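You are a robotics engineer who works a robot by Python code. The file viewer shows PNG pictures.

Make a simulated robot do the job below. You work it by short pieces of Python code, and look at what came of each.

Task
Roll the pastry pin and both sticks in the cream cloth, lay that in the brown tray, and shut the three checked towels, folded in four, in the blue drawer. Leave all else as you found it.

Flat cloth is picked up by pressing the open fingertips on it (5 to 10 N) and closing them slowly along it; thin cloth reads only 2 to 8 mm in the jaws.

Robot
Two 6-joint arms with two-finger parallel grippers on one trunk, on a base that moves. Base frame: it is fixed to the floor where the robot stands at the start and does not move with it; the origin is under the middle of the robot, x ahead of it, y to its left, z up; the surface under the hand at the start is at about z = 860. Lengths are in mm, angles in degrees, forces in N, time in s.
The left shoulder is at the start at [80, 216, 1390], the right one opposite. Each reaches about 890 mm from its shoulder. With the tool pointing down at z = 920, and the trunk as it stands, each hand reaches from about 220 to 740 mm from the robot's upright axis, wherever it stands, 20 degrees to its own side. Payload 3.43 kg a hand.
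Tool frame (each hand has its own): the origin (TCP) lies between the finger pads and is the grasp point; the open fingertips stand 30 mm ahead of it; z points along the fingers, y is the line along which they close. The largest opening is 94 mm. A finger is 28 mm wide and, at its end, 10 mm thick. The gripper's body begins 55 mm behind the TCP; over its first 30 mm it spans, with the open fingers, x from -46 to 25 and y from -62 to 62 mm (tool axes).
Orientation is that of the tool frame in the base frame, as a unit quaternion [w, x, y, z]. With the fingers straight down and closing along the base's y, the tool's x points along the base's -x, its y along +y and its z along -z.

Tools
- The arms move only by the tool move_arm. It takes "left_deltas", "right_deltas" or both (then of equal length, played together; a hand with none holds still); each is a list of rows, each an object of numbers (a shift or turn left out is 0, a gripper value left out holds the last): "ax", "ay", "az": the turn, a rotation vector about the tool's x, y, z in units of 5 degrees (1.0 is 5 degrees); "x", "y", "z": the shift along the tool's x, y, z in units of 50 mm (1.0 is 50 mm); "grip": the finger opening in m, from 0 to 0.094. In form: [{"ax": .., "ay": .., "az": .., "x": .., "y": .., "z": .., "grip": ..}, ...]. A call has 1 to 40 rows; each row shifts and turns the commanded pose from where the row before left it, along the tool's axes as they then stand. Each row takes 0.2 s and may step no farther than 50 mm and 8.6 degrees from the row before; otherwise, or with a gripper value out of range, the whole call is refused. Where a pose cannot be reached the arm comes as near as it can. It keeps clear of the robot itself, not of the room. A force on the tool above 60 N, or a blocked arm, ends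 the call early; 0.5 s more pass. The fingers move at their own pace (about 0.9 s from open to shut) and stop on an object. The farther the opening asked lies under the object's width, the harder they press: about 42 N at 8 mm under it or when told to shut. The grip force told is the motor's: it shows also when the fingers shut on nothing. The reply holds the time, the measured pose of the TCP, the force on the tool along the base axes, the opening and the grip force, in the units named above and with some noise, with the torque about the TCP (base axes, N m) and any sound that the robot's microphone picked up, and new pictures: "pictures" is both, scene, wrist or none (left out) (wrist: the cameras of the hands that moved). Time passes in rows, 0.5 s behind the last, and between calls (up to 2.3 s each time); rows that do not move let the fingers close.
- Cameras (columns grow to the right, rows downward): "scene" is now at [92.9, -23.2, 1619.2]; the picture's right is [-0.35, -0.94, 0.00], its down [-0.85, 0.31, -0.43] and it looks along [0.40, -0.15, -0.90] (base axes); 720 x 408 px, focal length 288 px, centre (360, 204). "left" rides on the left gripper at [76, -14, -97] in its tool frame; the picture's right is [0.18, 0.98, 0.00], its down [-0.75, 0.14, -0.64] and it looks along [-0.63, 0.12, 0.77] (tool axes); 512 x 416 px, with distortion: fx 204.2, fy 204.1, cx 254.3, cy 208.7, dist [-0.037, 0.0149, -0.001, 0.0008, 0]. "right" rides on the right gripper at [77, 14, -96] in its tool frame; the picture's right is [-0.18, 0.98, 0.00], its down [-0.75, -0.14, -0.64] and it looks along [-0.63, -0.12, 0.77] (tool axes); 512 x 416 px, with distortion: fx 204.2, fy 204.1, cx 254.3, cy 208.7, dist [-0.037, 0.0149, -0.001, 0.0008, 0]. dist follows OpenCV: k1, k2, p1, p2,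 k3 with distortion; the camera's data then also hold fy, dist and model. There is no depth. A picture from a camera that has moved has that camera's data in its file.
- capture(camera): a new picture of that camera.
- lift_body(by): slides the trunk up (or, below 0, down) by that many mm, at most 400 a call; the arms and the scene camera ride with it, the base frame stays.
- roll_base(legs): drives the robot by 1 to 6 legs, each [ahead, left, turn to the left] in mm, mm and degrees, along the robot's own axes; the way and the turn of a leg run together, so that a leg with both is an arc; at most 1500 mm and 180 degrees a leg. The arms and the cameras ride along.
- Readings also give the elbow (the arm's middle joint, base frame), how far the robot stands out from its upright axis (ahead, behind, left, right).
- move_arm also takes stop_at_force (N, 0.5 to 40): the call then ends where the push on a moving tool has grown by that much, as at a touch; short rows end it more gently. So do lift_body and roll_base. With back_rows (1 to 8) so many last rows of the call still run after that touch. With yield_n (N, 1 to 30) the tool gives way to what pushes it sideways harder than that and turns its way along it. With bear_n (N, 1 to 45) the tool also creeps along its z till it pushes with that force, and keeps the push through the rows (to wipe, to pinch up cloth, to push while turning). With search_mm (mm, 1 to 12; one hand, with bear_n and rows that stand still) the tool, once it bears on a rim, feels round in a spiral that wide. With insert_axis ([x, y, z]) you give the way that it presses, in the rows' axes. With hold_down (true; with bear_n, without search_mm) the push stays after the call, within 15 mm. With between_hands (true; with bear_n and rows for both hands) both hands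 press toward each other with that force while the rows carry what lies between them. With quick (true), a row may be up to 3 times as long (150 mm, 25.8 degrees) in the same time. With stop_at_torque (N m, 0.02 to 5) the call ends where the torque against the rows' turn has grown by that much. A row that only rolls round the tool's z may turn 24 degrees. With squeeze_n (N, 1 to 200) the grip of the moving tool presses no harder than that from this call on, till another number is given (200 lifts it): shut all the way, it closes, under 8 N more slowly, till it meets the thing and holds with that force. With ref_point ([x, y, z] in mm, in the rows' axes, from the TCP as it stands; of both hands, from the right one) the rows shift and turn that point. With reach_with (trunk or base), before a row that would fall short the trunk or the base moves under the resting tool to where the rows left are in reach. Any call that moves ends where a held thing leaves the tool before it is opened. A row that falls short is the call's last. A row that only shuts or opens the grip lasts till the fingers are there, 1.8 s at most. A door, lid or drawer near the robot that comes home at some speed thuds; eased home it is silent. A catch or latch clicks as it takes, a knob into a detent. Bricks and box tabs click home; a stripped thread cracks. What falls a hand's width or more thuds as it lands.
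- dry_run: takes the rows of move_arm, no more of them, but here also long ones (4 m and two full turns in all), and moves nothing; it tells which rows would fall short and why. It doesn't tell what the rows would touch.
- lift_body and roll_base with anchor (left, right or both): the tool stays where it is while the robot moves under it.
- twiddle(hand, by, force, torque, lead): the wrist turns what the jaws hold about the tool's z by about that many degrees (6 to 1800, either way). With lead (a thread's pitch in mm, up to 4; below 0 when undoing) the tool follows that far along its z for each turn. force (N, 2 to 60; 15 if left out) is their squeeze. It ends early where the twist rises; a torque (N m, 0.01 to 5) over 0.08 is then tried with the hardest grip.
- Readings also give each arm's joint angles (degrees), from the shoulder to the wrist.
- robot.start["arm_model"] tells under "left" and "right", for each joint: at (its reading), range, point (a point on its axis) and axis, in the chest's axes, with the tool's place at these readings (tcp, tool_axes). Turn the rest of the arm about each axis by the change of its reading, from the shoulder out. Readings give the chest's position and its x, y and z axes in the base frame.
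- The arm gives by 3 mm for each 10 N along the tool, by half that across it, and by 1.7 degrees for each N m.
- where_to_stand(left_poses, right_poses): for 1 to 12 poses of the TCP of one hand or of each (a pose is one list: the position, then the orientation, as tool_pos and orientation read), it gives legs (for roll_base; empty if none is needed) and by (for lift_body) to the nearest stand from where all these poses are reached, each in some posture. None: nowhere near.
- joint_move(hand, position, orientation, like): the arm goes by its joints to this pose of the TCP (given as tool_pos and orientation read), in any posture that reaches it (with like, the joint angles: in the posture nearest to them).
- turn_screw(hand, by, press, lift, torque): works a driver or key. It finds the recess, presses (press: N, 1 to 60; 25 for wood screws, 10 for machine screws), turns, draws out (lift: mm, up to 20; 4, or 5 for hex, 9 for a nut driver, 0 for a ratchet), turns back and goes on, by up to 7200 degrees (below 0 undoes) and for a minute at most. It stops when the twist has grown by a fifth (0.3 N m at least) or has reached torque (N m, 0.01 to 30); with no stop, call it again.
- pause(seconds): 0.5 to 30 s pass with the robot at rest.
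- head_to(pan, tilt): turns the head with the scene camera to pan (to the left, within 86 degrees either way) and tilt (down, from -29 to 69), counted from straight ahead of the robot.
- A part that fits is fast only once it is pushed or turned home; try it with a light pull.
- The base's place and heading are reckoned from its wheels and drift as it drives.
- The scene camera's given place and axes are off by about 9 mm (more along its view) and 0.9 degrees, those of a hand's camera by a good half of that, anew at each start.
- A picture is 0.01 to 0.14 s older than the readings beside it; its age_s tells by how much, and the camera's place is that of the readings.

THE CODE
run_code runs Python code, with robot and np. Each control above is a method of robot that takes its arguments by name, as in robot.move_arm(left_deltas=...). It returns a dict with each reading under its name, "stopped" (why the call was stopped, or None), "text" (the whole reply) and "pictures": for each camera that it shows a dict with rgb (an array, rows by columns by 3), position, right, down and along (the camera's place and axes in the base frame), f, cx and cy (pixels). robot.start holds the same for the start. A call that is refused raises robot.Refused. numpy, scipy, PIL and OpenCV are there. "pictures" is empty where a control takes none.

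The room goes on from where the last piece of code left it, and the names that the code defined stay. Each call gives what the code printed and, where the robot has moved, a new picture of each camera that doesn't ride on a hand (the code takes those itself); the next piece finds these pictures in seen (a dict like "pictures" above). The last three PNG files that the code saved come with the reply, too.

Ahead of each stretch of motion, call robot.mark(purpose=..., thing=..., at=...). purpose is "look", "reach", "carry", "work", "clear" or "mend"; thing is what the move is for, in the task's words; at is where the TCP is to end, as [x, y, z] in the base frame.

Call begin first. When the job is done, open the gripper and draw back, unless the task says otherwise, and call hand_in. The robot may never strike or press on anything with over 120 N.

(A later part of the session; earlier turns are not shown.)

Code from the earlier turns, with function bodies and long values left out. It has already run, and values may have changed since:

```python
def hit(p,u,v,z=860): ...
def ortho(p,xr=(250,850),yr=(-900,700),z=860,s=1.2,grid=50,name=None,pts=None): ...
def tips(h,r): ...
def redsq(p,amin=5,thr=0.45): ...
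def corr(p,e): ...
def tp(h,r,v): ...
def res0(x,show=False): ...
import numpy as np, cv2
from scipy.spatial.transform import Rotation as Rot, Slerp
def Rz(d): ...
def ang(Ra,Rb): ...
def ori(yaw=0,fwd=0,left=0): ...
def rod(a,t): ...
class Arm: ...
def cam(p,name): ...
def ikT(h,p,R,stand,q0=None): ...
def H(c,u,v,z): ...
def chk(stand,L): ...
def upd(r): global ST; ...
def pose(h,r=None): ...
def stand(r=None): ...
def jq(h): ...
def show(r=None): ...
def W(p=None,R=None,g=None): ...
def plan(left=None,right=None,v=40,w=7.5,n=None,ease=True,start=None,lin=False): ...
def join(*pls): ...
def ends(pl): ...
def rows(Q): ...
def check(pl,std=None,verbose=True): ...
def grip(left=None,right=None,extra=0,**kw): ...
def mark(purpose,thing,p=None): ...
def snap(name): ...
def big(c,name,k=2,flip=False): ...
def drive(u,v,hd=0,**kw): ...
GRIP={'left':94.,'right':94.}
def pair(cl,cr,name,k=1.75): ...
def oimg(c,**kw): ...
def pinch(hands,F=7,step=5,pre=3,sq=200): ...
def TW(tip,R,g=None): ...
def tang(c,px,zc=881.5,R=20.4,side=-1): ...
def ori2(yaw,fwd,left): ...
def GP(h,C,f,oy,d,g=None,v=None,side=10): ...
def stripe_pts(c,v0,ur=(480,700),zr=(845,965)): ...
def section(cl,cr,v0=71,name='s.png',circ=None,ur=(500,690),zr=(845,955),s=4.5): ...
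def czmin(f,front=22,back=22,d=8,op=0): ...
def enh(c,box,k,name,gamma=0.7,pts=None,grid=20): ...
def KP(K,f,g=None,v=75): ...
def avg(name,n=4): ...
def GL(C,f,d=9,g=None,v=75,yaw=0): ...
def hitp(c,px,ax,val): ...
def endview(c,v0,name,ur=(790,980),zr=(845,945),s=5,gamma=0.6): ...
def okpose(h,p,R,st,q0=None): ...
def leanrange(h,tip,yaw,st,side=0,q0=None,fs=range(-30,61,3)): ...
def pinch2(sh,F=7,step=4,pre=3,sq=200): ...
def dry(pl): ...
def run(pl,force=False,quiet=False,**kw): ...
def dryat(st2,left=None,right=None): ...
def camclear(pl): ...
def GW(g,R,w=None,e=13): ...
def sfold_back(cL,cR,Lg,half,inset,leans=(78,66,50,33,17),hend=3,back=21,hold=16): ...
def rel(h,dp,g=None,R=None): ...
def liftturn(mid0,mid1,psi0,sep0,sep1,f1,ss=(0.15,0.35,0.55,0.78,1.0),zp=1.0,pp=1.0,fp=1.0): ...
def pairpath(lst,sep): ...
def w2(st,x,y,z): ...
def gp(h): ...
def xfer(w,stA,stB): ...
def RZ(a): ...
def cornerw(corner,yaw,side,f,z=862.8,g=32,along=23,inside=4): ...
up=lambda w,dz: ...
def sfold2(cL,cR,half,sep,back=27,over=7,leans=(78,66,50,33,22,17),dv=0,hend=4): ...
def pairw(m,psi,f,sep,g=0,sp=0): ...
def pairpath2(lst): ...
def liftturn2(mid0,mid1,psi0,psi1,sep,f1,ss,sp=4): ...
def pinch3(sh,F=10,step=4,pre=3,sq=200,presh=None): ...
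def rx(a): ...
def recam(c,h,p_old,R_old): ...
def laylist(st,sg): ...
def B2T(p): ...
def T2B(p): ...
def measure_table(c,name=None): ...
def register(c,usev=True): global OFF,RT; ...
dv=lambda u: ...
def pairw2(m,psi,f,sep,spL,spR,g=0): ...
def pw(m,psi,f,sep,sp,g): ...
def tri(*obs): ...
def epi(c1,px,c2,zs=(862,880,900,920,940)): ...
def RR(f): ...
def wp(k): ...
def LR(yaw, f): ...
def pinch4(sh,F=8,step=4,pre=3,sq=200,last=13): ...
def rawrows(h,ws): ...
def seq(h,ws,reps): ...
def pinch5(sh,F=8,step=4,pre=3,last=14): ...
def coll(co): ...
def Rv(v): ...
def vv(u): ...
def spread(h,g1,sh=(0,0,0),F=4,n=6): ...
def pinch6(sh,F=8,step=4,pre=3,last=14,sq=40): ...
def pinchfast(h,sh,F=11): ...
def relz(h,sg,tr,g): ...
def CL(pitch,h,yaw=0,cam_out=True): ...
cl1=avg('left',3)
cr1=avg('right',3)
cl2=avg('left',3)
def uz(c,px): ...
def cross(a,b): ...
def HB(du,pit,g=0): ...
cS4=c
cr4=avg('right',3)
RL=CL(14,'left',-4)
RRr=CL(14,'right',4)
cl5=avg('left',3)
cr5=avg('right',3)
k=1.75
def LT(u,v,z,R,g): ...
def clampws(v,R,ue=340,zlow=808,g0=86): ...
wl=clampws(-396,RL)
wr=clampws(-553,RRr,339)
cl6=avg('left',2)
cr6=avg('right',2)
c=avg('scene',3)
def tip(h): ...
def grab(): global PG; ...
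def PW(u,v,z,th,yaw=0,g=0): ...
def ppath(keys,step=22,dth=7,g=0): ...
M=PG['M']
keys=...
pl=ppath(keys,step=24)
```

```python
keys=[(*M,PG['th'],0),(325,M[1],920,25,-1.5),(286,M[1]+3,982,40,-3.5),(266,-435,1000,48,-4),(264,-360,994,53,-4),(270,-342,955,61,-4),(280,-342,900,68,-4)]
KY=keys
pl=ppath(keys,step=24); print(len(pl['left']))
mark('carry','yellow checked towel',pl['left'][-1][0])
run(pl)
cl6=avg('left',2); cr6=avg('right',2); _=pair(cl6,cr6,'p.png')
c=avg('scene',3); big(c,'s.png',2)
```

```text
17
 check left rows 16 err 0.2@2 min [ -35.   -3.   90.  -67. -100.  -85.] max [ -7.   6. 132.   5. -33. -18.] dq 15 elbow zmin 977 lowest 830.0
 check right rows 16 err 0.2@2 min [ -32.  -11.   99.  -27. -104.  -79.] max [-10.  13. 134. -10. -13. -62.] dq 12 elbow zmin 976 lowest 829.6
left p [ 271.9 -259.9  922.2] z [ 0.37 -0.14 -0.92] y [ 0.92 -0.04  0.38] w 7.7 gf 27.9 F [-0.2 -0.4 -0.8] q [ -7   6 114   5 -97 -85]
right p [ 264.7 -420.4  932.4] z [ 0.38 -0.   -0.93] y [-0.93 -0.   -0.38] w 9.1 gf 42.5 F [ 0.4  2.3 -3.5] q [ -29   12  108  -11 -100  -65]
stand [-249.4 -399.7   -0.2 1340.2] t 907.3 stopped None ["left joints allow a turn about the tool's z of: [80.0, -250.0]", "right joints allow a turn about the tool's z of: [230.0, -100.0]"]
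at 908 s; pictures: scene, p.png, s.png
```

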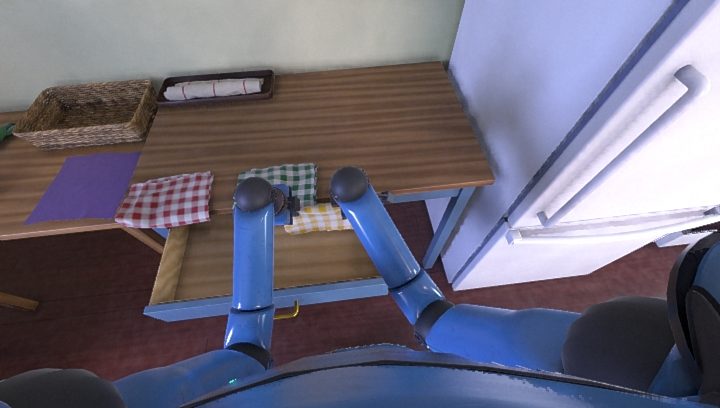

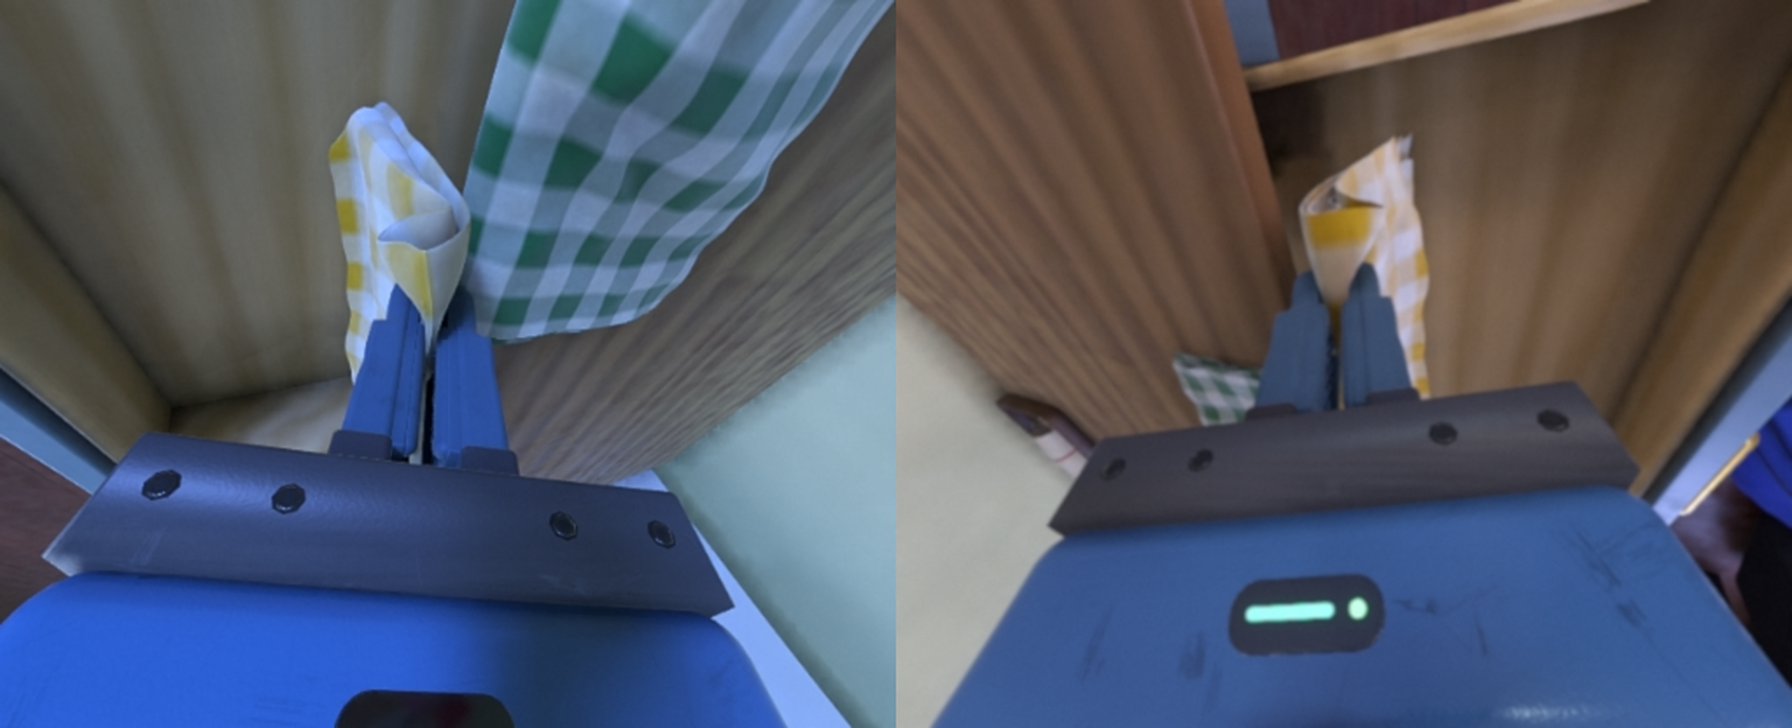

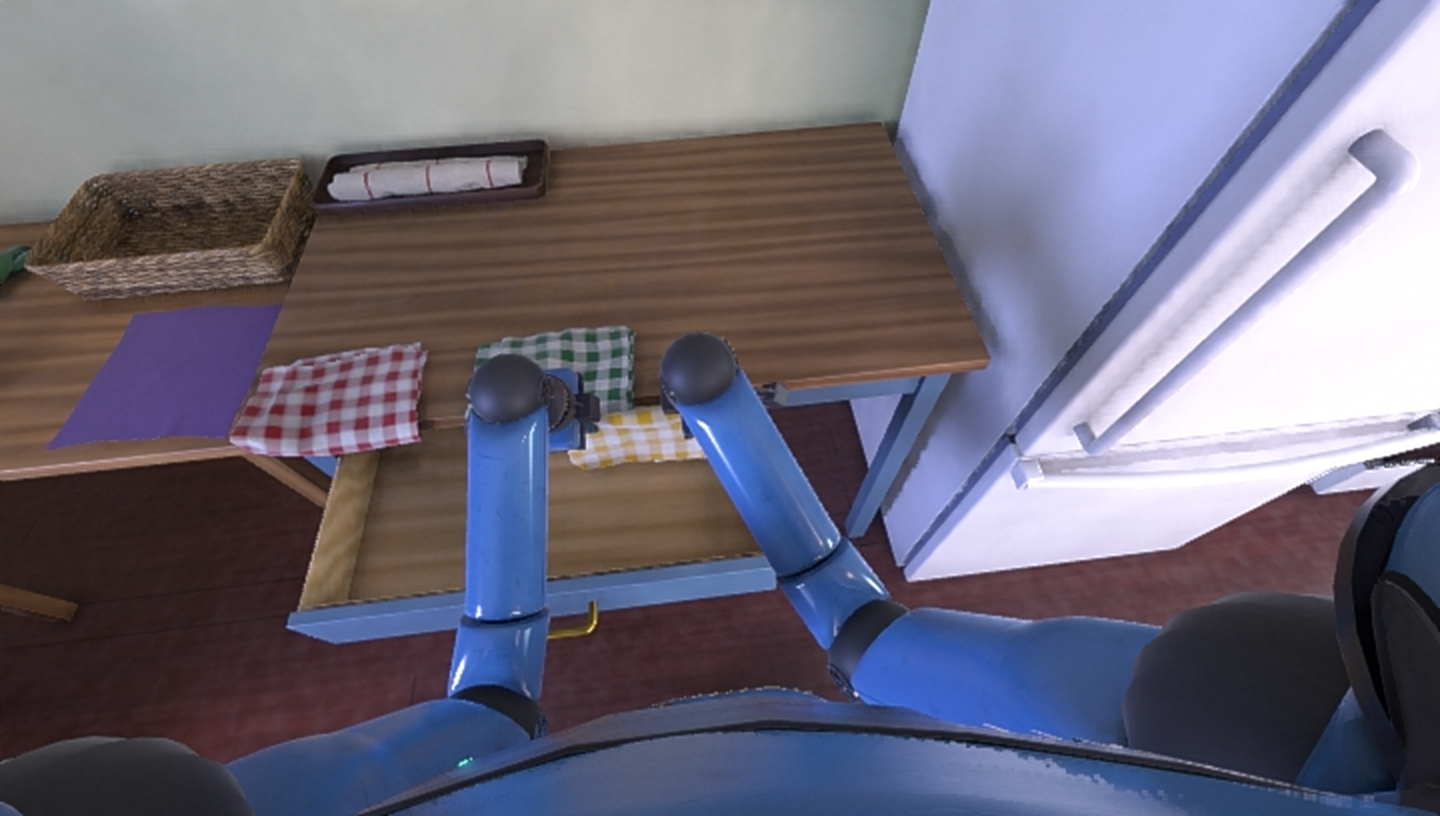

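```python
cS6=c
_=enh(c,(270,190,370,245),12,'e.png',0.8,grid=10); _=enh(cl6,(170,40,290,230),5,'el.png',0.8); _=enh(cr6,(210,60,330,240),5,'er.png',0.8)
k=1.75
print(tri((c,(292,234.5)),(cl6,(362/k,108/k))), tri((c,(292,234.5)),(cl6,(332/k,150/k))))
for v_ in (-222,):
    print(hitp(cl6,(362/k,108/k),1,v_),hitp(cl6,(383/k,103/k),1,v_),hitp(cl6,(332/k,150/k),1,v_),hitp(cl6,(468/k,220/k),1,v_))
for v_ in (-464,):
    print(hitp(cr6,((1395-896)/k,138/k),1,v_),hitp(cr6,((1410-896)/k,136/k),1,v_),hitp(cr6,((1302-896)/k,210/k),1,v_))
print(tip('left'),tip('right'))
```

```text
(array([ 285.6, -228.9,  759.8]), [1.0, 1.0]) (array([ 263.1, -237.4,  801.2]), [0.1, 0.1])
[ 280. -222.  791.] [ 293. -222.  779.] [ 257. -222.  848.] [ 288. -222.  903.]
[ 268. -464.  832.] [ 261. -464.  832.] [ 269. -464.  928.]
[ 283.13398474 -264.03623326  894.68340595] [ 276.03551814 -420.42681769  904.60808326]
at 908 s; pictures: e.png, el.png, er.png
```

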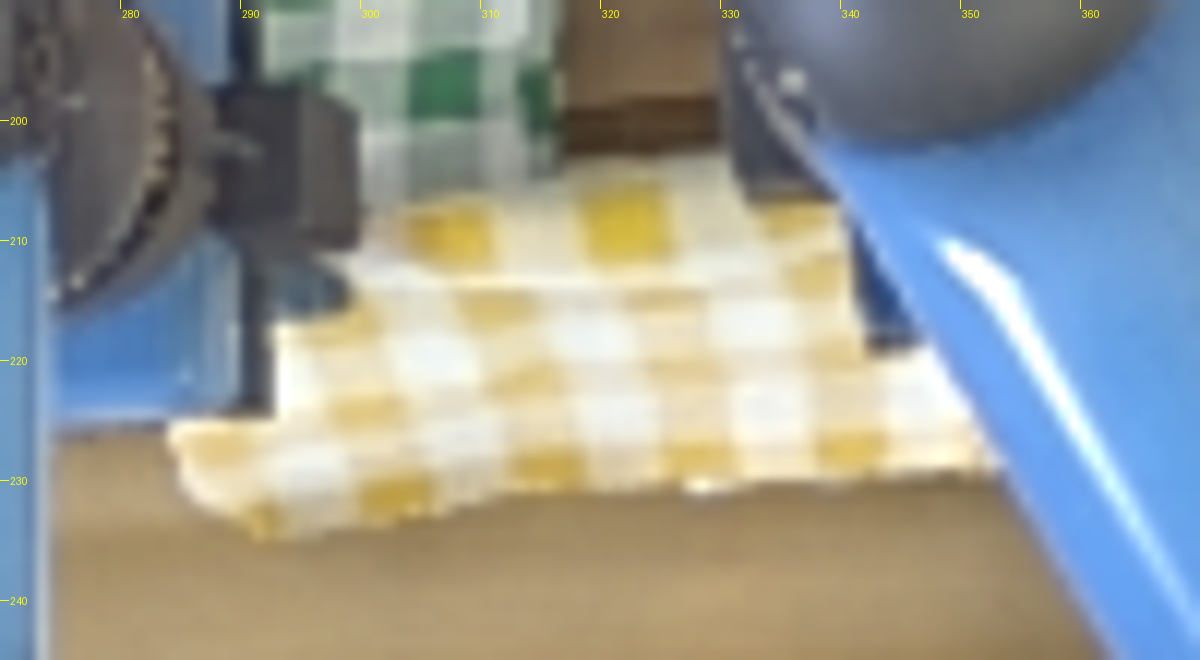

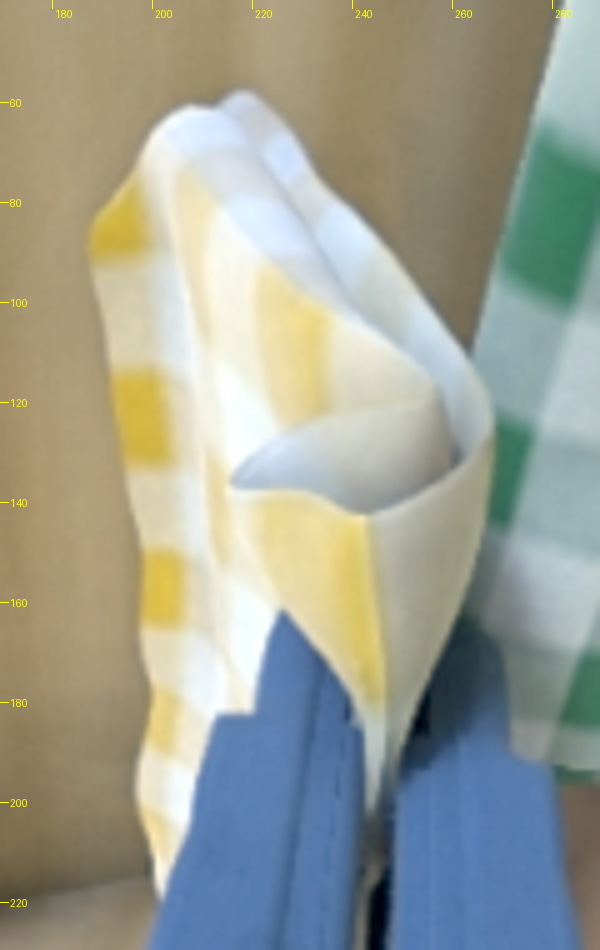

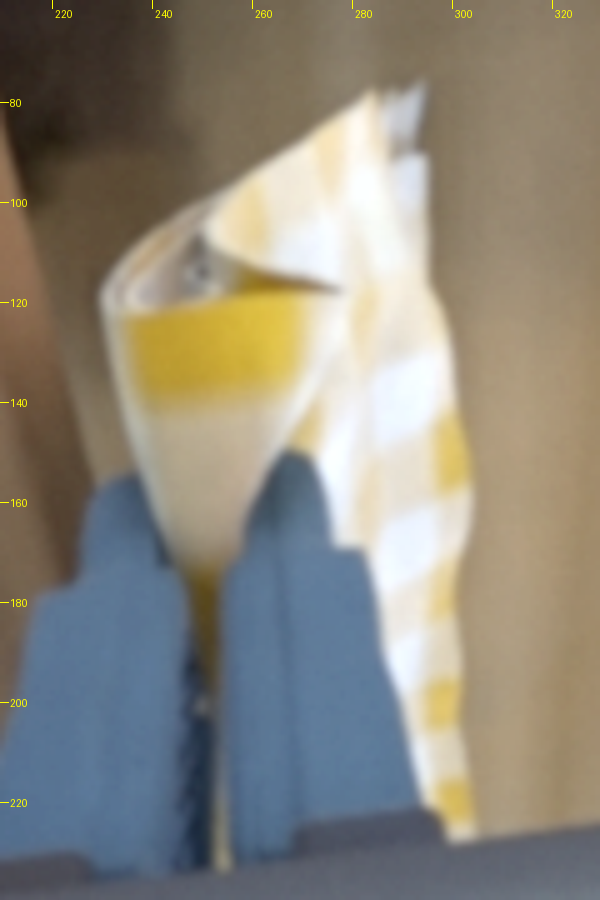

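```python
keys=[KY[-1],(288,-342,882,70,-4),(283,-342,871,71,-4),(260,-342,858,72,-4),(212,-342,818,74,-4),(171,-342,781,75,-4)]
pl=ppath(keys,step=14); print(len(pl['left']))
mark('carry','yellow checked towel',pl['left'][-1][0])
run(pl,stop_at_force=None) if False else run(pl)
cl6=avg('left',2); cr6=avg('right',2); _=pair(cl6,cr6,'p.png')
c=avg('scene',3); big(c,'s.png',2)
```

```text
15
 check left rows 14 err 0.2@13 min [ -9. -11. 108.   5. -97. -85.] max [ -7.   7. 114.   6. -85. -84.] dq 3 elbow zmin 976 lowest 772.0
 check right rows 14 err 0.2@9 min [ -35.   -2.  102.  -11. -100.  -65.] max [-28.  14. 108.  -9. -91. -56.] dq 3 elbow zmin 977 lowest 783.1
left p [ 166.5 -259.9  805.7] z [ 0.25 -0.14 -0.96] y [ 0.96 -0.04  0.26] w 7.7 gf 27.7 F [ 1.9 -0.6  1.7] q [ -9 -11 112   5 -85 -84]
right p [ 160.3 -420.8  815. ] z [ 0.25 -0.   -0.97] y [-0.97 -0.   -0.25] w 9.1 gf 41.6 F [ 1.1  0.6 -2. ] q [-35  -2 106  -8 -91 -56]
stand [-249.5 -399.6   -0.2 1340.2] t 911.2 stopped None ["left joints allow a turn about the tool's z of: [80.0, -250.0]", "right joints allow a turn about the tool's z of: [220.0, -110.0]"]
at 911 s; pictures: scene, p.png, s.png
```

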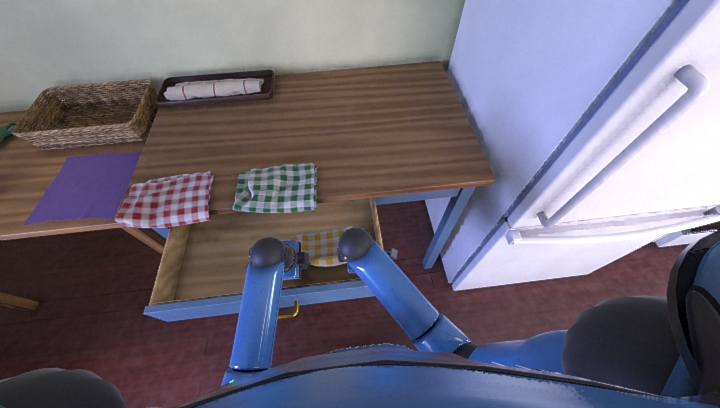

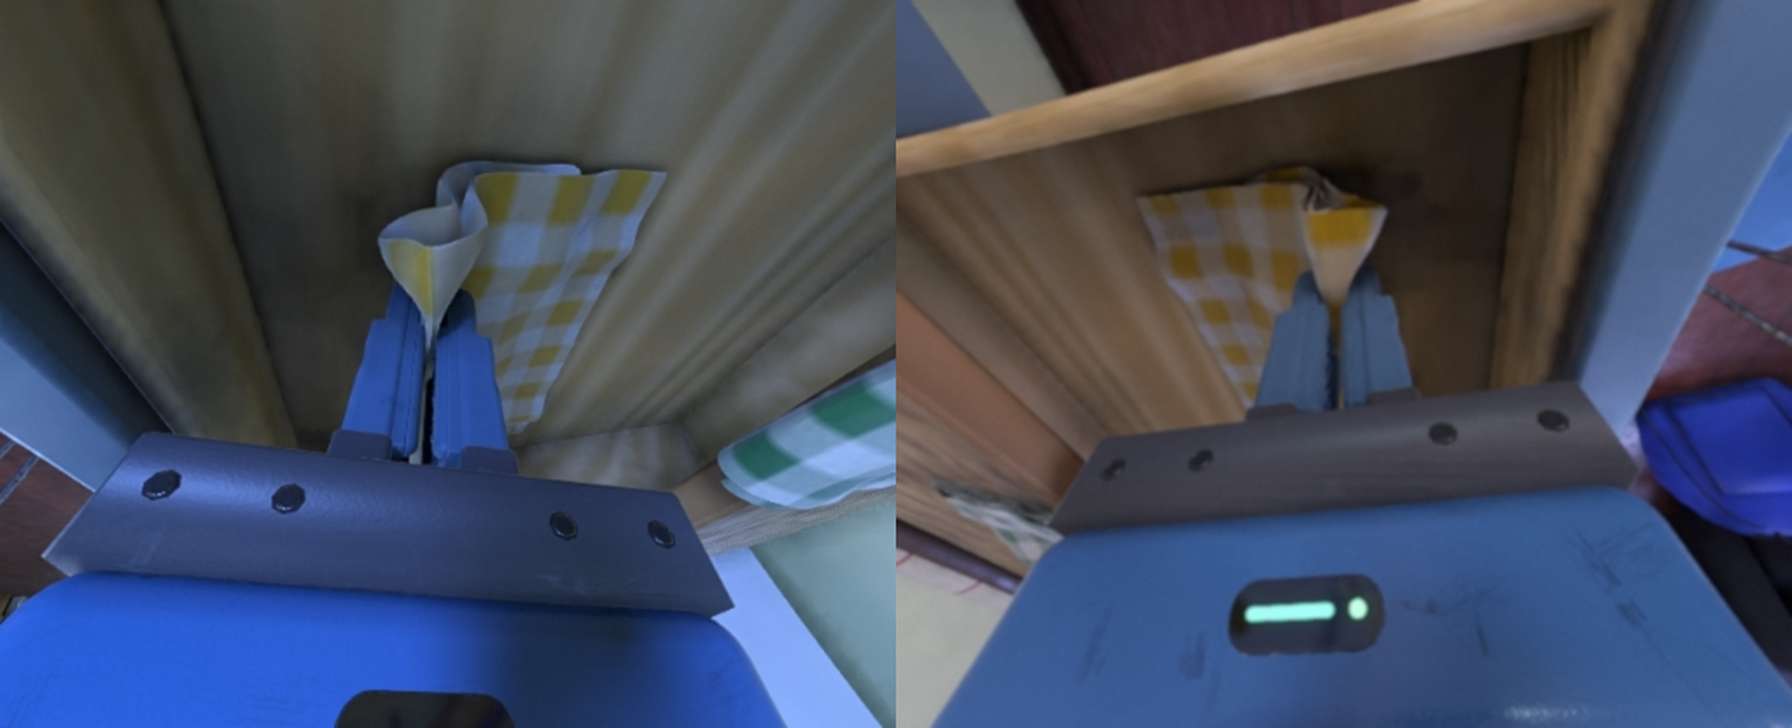

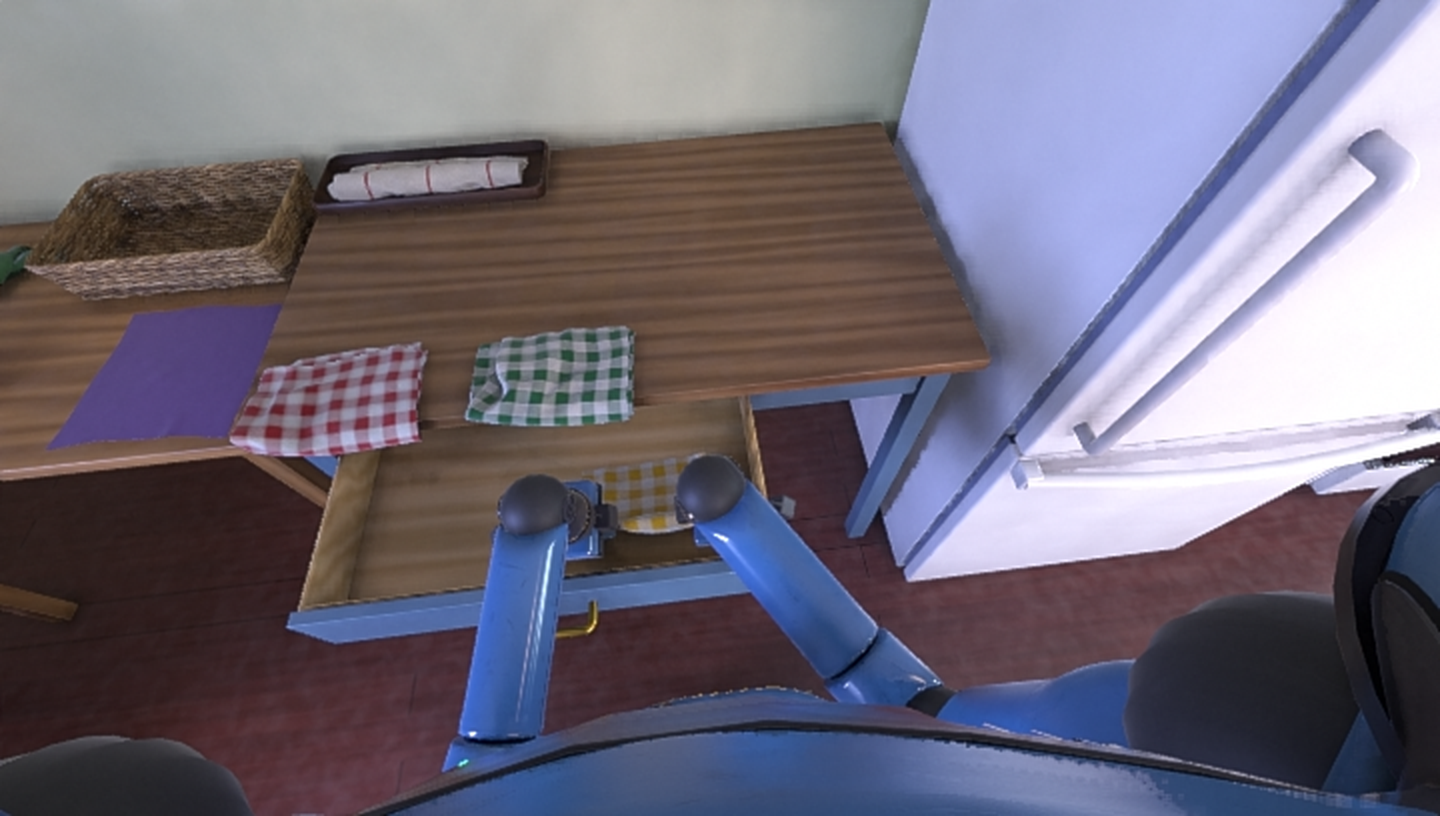

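```python
k=1.75
print('far-left corner',hit(cl6,665/k,172/k,742).round(0),'lower half left',hit(cl6,578/k,168/k,738).round(0),'bend',hit(cl6,470/k,165/k,738).round(0))
print('far-right corner',hit(cr6,(1140-896)/k,197/k,742).round(0),'bend R',hit(cr6,(1300-896)/k,168/k,738).round(0))
print('floor/front corner L cam',hit(cl6,215/k,140/k,732).round(0),hit(cl6,290/k,410/k,732).round(0),' R cam',hit(cr6,(1527-896)/k,45/k,732).round(0),hit(cr6,(1492-896)/k,380/k,732).round(0))
print('front top inner L',hit(cl6,60/k,355/k,828).round(0),'R',hit(cr6,(1640-896)/k,70/k,828).round(0))
print('floor z by L/R', cross(uz(cl6,(215/k,140/k)),uz(cr6,((1510-896)/k,200/k))))
print('back wall?',hit(cl6,680/k,423/k,732).round(0),hit(cl6,560/k,435/k,732).round(0))
_=enh(cl6,(200,70,400,260),5,'el.png',0.8); _=enh(cr6,(125,80,305,240),5,'er.png',0.8)
```

```text
far-left corner [ 283. -217.  742.] lower half left [ 242. -220.  738.] bend [ 194. -222.  738.]
far-right corner [ 285. -461.  742.] bend R [ 192. -462.  738.]
floor/front corner L cam [ 104. -222.  732.] [ 103. -382.  732.]  R cam [ 101. -489.  732.] [  99. -329.  732.]
front top inner L [  96. -225.  828.] R [  95. -485.  828.]
floor z by L/R [ 97.5 704.9]
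back wall? [ 523. -492.  732.] [ 348. -475.  732.]
at 911 s; pictures: el.png, er.png
```

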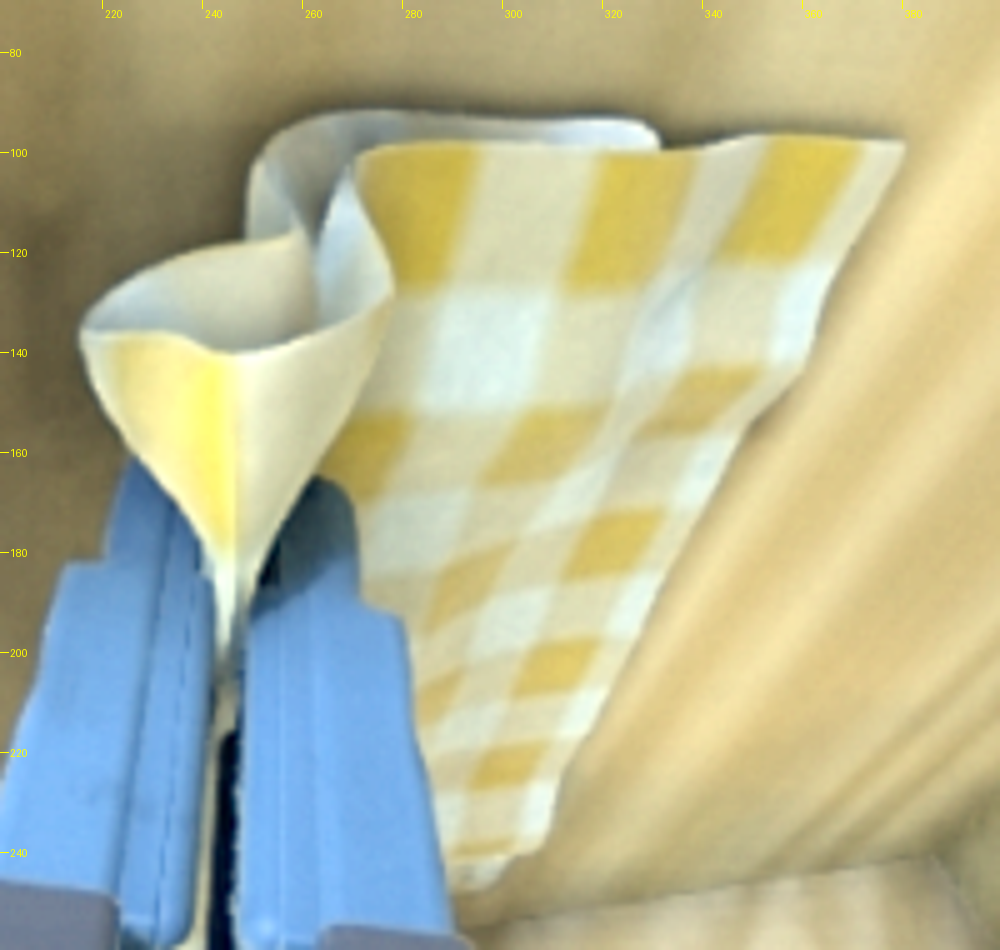

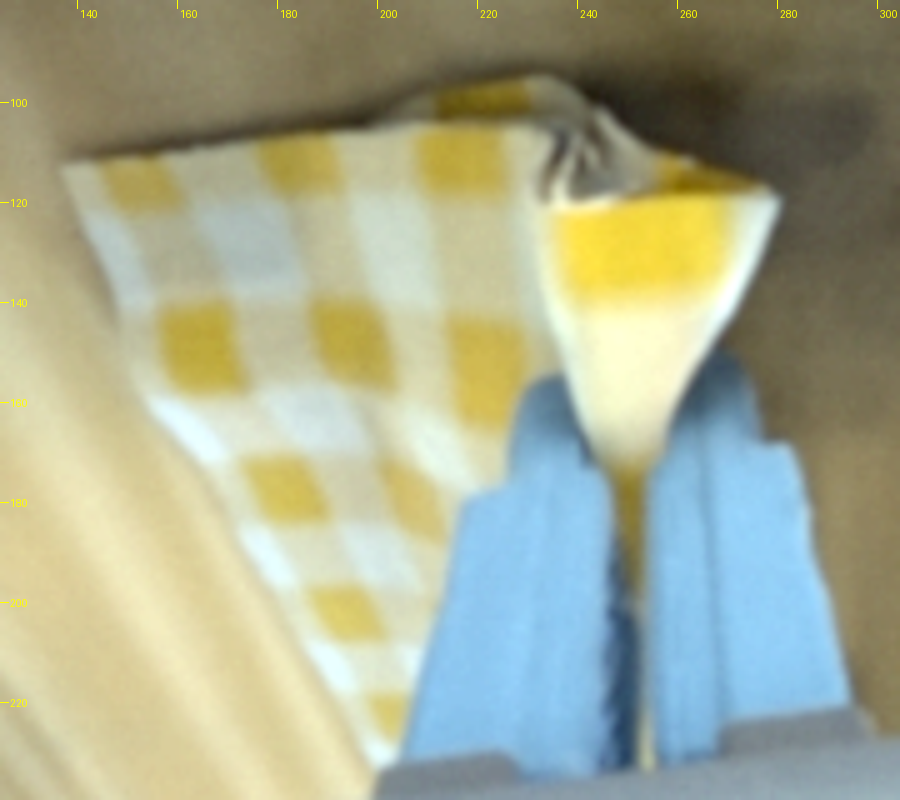

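```python
def release(ks,reps):
    ws=[PW(*k_[:5],g=k_[5]) for k_ in ks]
    return {h:seq(h,[w[h] for w in ws],reps) for h in ('left','right')}
pl=release([(162,-342,779,76,-4,0),(156,-342,780,76,-4,28),(156,-342,780,76,-4,28),(151,-342,805,76,-4,33),(143,-342,838,74,-4,38),(150,-335,880,66,-3,56)],[1,1,1,2,2,2])
mark('clear','yellow checked towel',pl['left'][-1][0])
run(pl)
cl6=avg('left',2); cr6=avg('right',2); _=pair(cl6,cr6,'p.png')
c=avg('scene',3); big(c,'s.png',2)
```

```text
check left rows 9 err 0.1@1 min [-11. -17. 112.   2. -93. -84.] max [ -9. -11. 133.   6. -85. -82.] dq 4 elbow zmin 977 lowest 767.7
 check right rows 9 err 0.1@1 min [ -42.   -5.  105.  -15. -101.  -56.] max [-35.  -2. 124.  -8. -91. -54.] dq 3 elbow zmin 976 lowest 779.0
left p [ 140.2 -252.9  904.2] z [ 0.4  -0.12 -0.91] y [ 0.91 -0.04  0.41] w 55.9 gf 0.0 F [ 0.  -2.2 -3.6] q [-11 -17 133   2 -92 -82]
right p [ 134.6 -413.4  910.6] z [ 0.41  0.01 -0.91] y [-0.91 -0.   -0.41] w 56.2 gf 0.1 F [ 0.9  1.3 -3. ] q [ -42   -5  124  -16 -100  -53]
stand [-249.1 -399.6   -0.2 1340.2] t 913.5 stopped None ["left joints allow a turn about the tool's z of: [90.0, -250.0]", "right joints allow a turn about the tool's z of: [220.0, -110.0]"]
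at 914 s; pictures: scene, p.png, s.png
```

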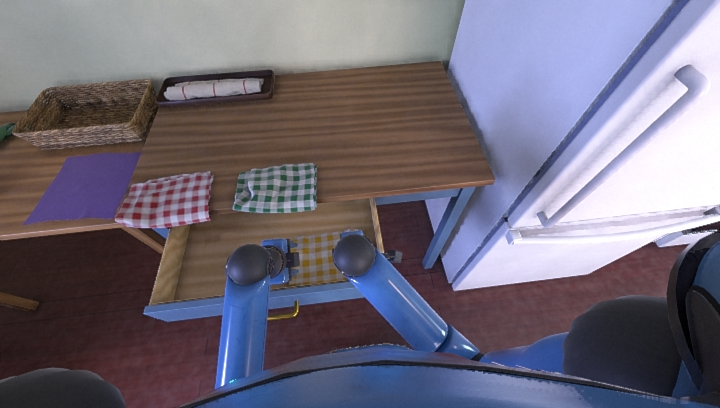

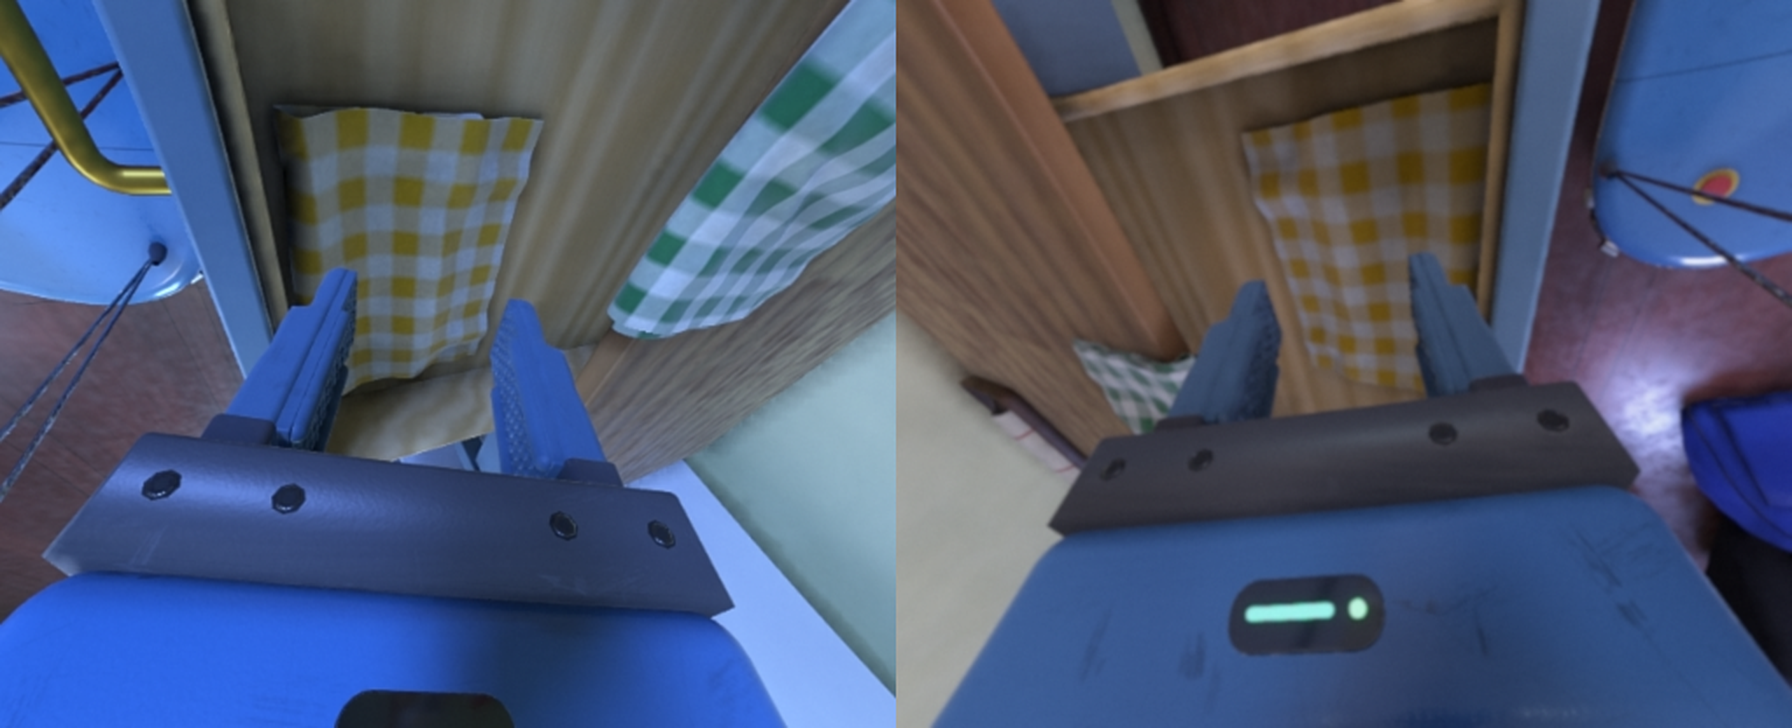

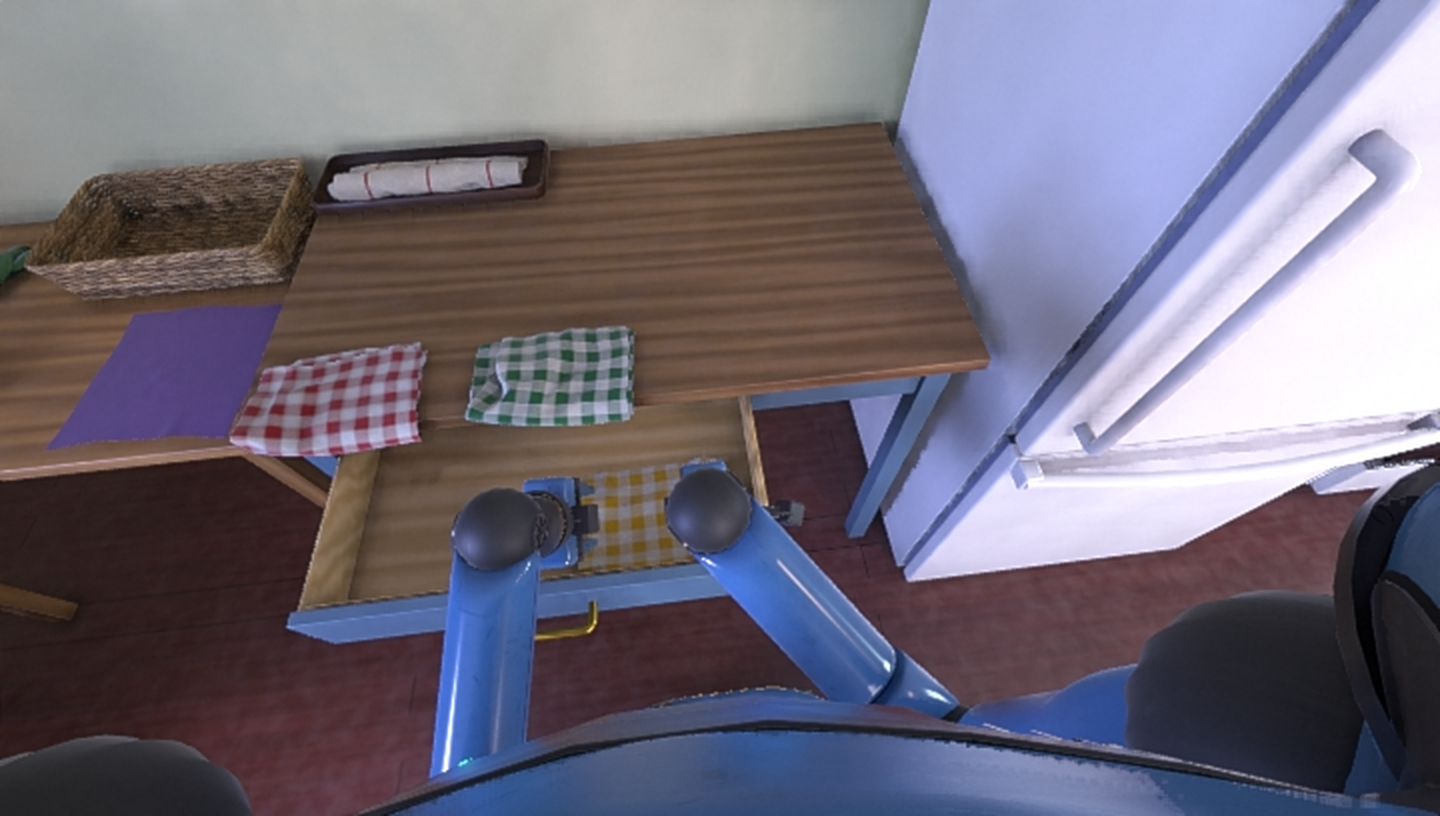

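```python
cS7=c
_=ortho(cl6,(70,330),(-500,-180),z=742,s=3,grid=50,name='o1.png')
_=ortho(c,(280,520),(-350,280),z=858,s=2.4,grid=20,name='o2.png')
k=1.75
print('blue bag',hit(cr6,(1682-896)/k,410/k,100).round(0),hit(cr6,(1760-896)/k,398/k,100).round(0),hit(cr6,(1740-896)/k,530/k,100).round(0))
# green spine: silhouettes from scene (above) and the left camera at the handle (below)
for px in ((240,211),(250,211.8),(260,212.4),(270,212.7),(285,212.6),(300,211.6),(312,210.4)):
    print(px,[hit(cS4,*px,z).round(0).tolist() for z in (845,860)])
_=enh(cl2,(310,10,500,240),4,'el.png',0.8)
```

```text
blue bag [-365.  366.  100.] [-482.  289.  100.] [-674.  854.  100.]
(240, 211) [[338.0, -91.0, 845.0], [328.0, -98.0, 860.0]]
(250, 211.8) [[331.0, -121.0, 845.0], [322.0, -127.0, 860.0]]
(260, 212.4) [[325.0, -151.0, 845.0], [316.0, -156.0, 860.0]]
(270, 212.7) [[320.0, -181.0, 845.0], [311.0, -186.0, 860.0]]
(285, 212.6) [[315.0, -226.0, 845.0], [305.0, -229.0, 860.0]]
(300, 211.6) [[312.0, -270.0, 845.0], [303.0, -273.0, 860.0]]
(312, 210.4) [[312.0, -306.0, 845.0], [303.0, -308.0, 860.0]]
at 914 s; pictures: o1.png, o2.png, el.png
```

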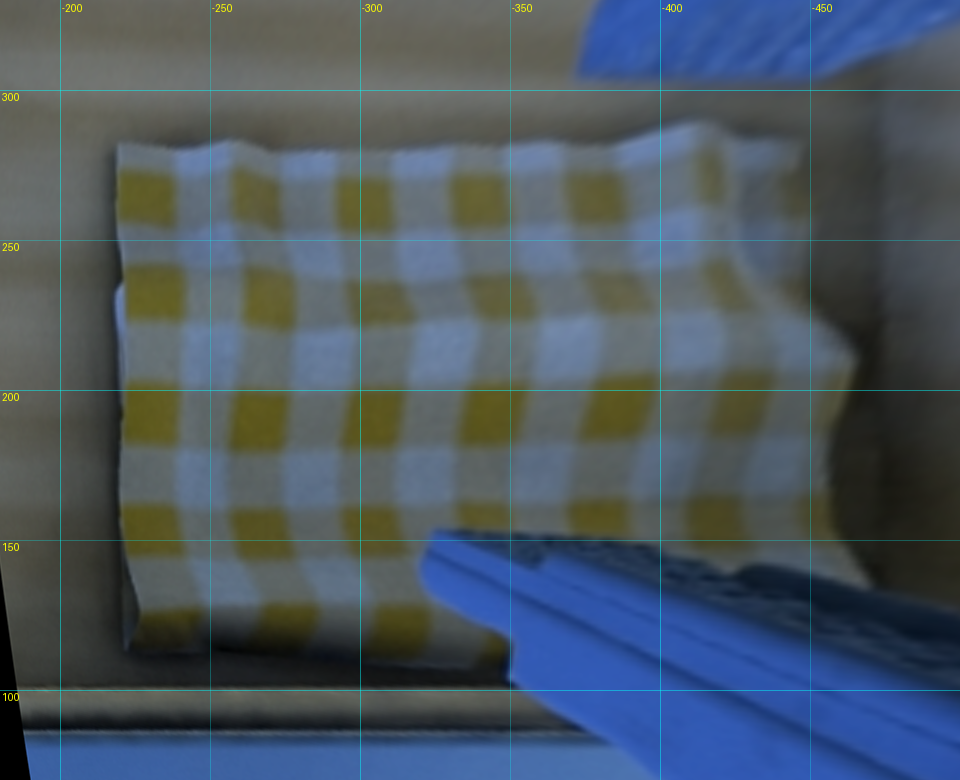

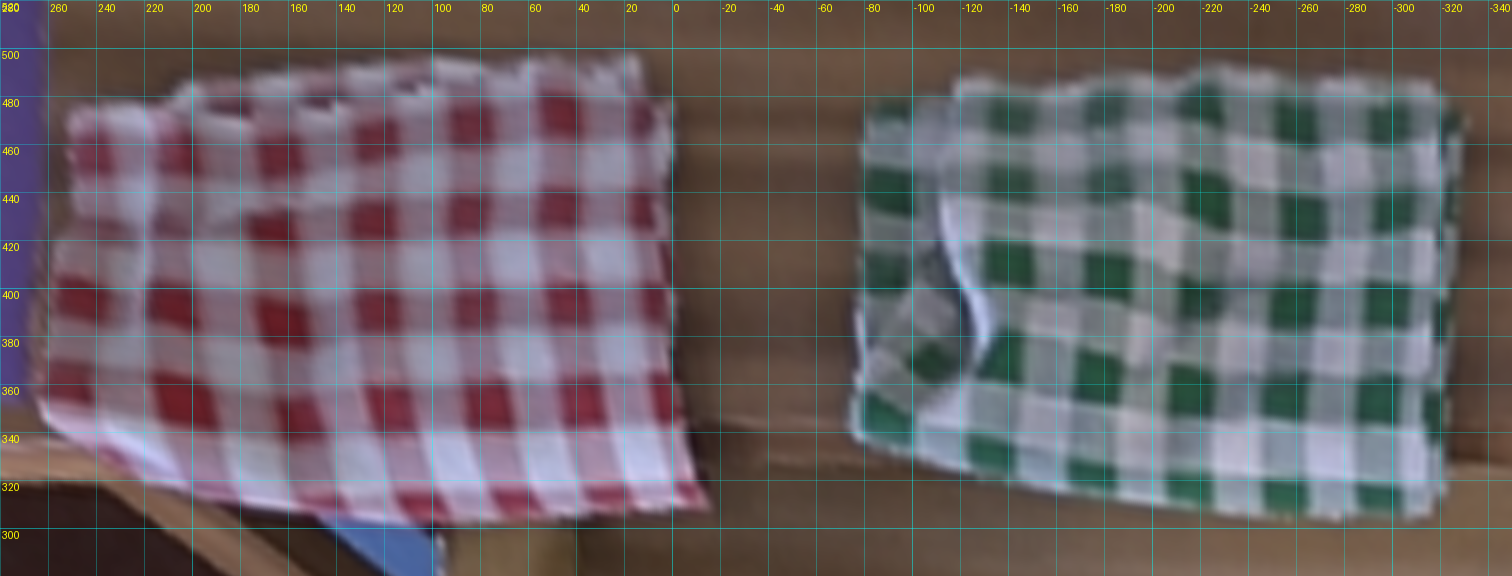

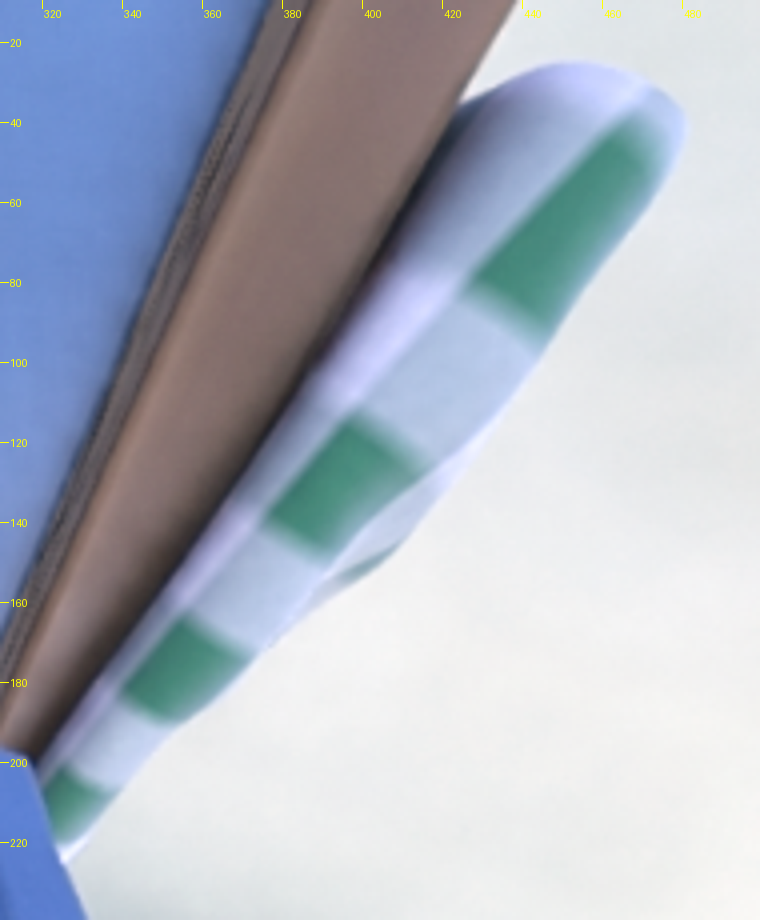

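```python
RL=CL(14,'left',-5); RRr=CL(14,'right',6)
wl=[W([190,-190,915],CL(42,'left',-5),70),W([262,-137,882],RL,76)]
wr=[W([186,-345,918],CL(42,'right',4),70),W([262,-287,880],RRr,76)]
pl=plan(left=wl,right=wr,v=35,w=7.5)
print(len(pl['left']),min(np.linalg.norm(a[0]-b[0]) for a,b in zip(pl['left'],pl['right'])))
dry(pl)
for h,Q in pl.items(): check(h,Q)
```

```text
10 150.01333274079337
DRY: every row is in reach
Traceback (most recent call last):
  File "code325", line 7, in <module>
    for h,Q in pl.items(): check(h,Q)
                           ~~~~~^^^^^
AttributeError: 'str' object has no attribute 'items'
at 914 s; pictures: scene
```

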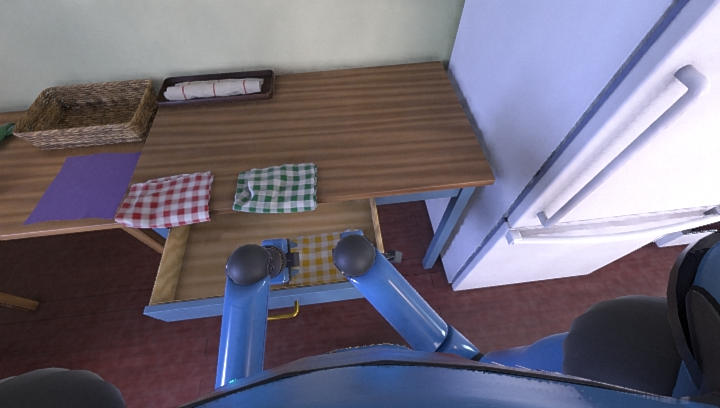

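```python
mark('reach','green checked towel',wl[-1][0])
run(pl)
cl7=avg('left',3); cr7=avg('right',3); _=pair(cl7,cr7,'p.png')
c=avg('scene',3); big(c,'s.png',2)
```

```text
check left rows 9 err 0.2@9 min [ -11.  -23.  105.    2.  -92. -153.] max [ 16. -17. 134.  60. -23. -82.] dq 17 elbow zmin 983 lowest 828.2
 check right rows 9 err 0.1@8 min [ -54.   -5.   81.  -74. -100.  -53.] max [-42.   6. 124. -16. -47.  -9.] dq 11 elbow zmin 976 lowest 826.2
left p [ 262.3 -136.3  882.8] z [ 0.97 -0.09 -0.25] y [ 0.24 -0.02  0.97] w 75.8 gf 0.1 F [ 0.9  0.4 -3.3] q [  16  -18  105   59  -24 -152]
right p [ 262.6 -286.3  880.1] z [ 0.96  0.1  -0.24] y [-0.24 -0.03 -0.97] w 75.4 gf 0.0 F [-1.7 -1.  -5. ] q [-53   6  82 -73 -47  -9]
stand [-249.6 -399.6   -0.2 1340.2] t 916.6 stopped None ["left joints allow a turn about the tool's z of: [20.0, -320.0]", "right joints allow a turn about the tool's z of: [180.0, -160.0]"]
at 917 s; pictures: scene, p.png, s.png
```

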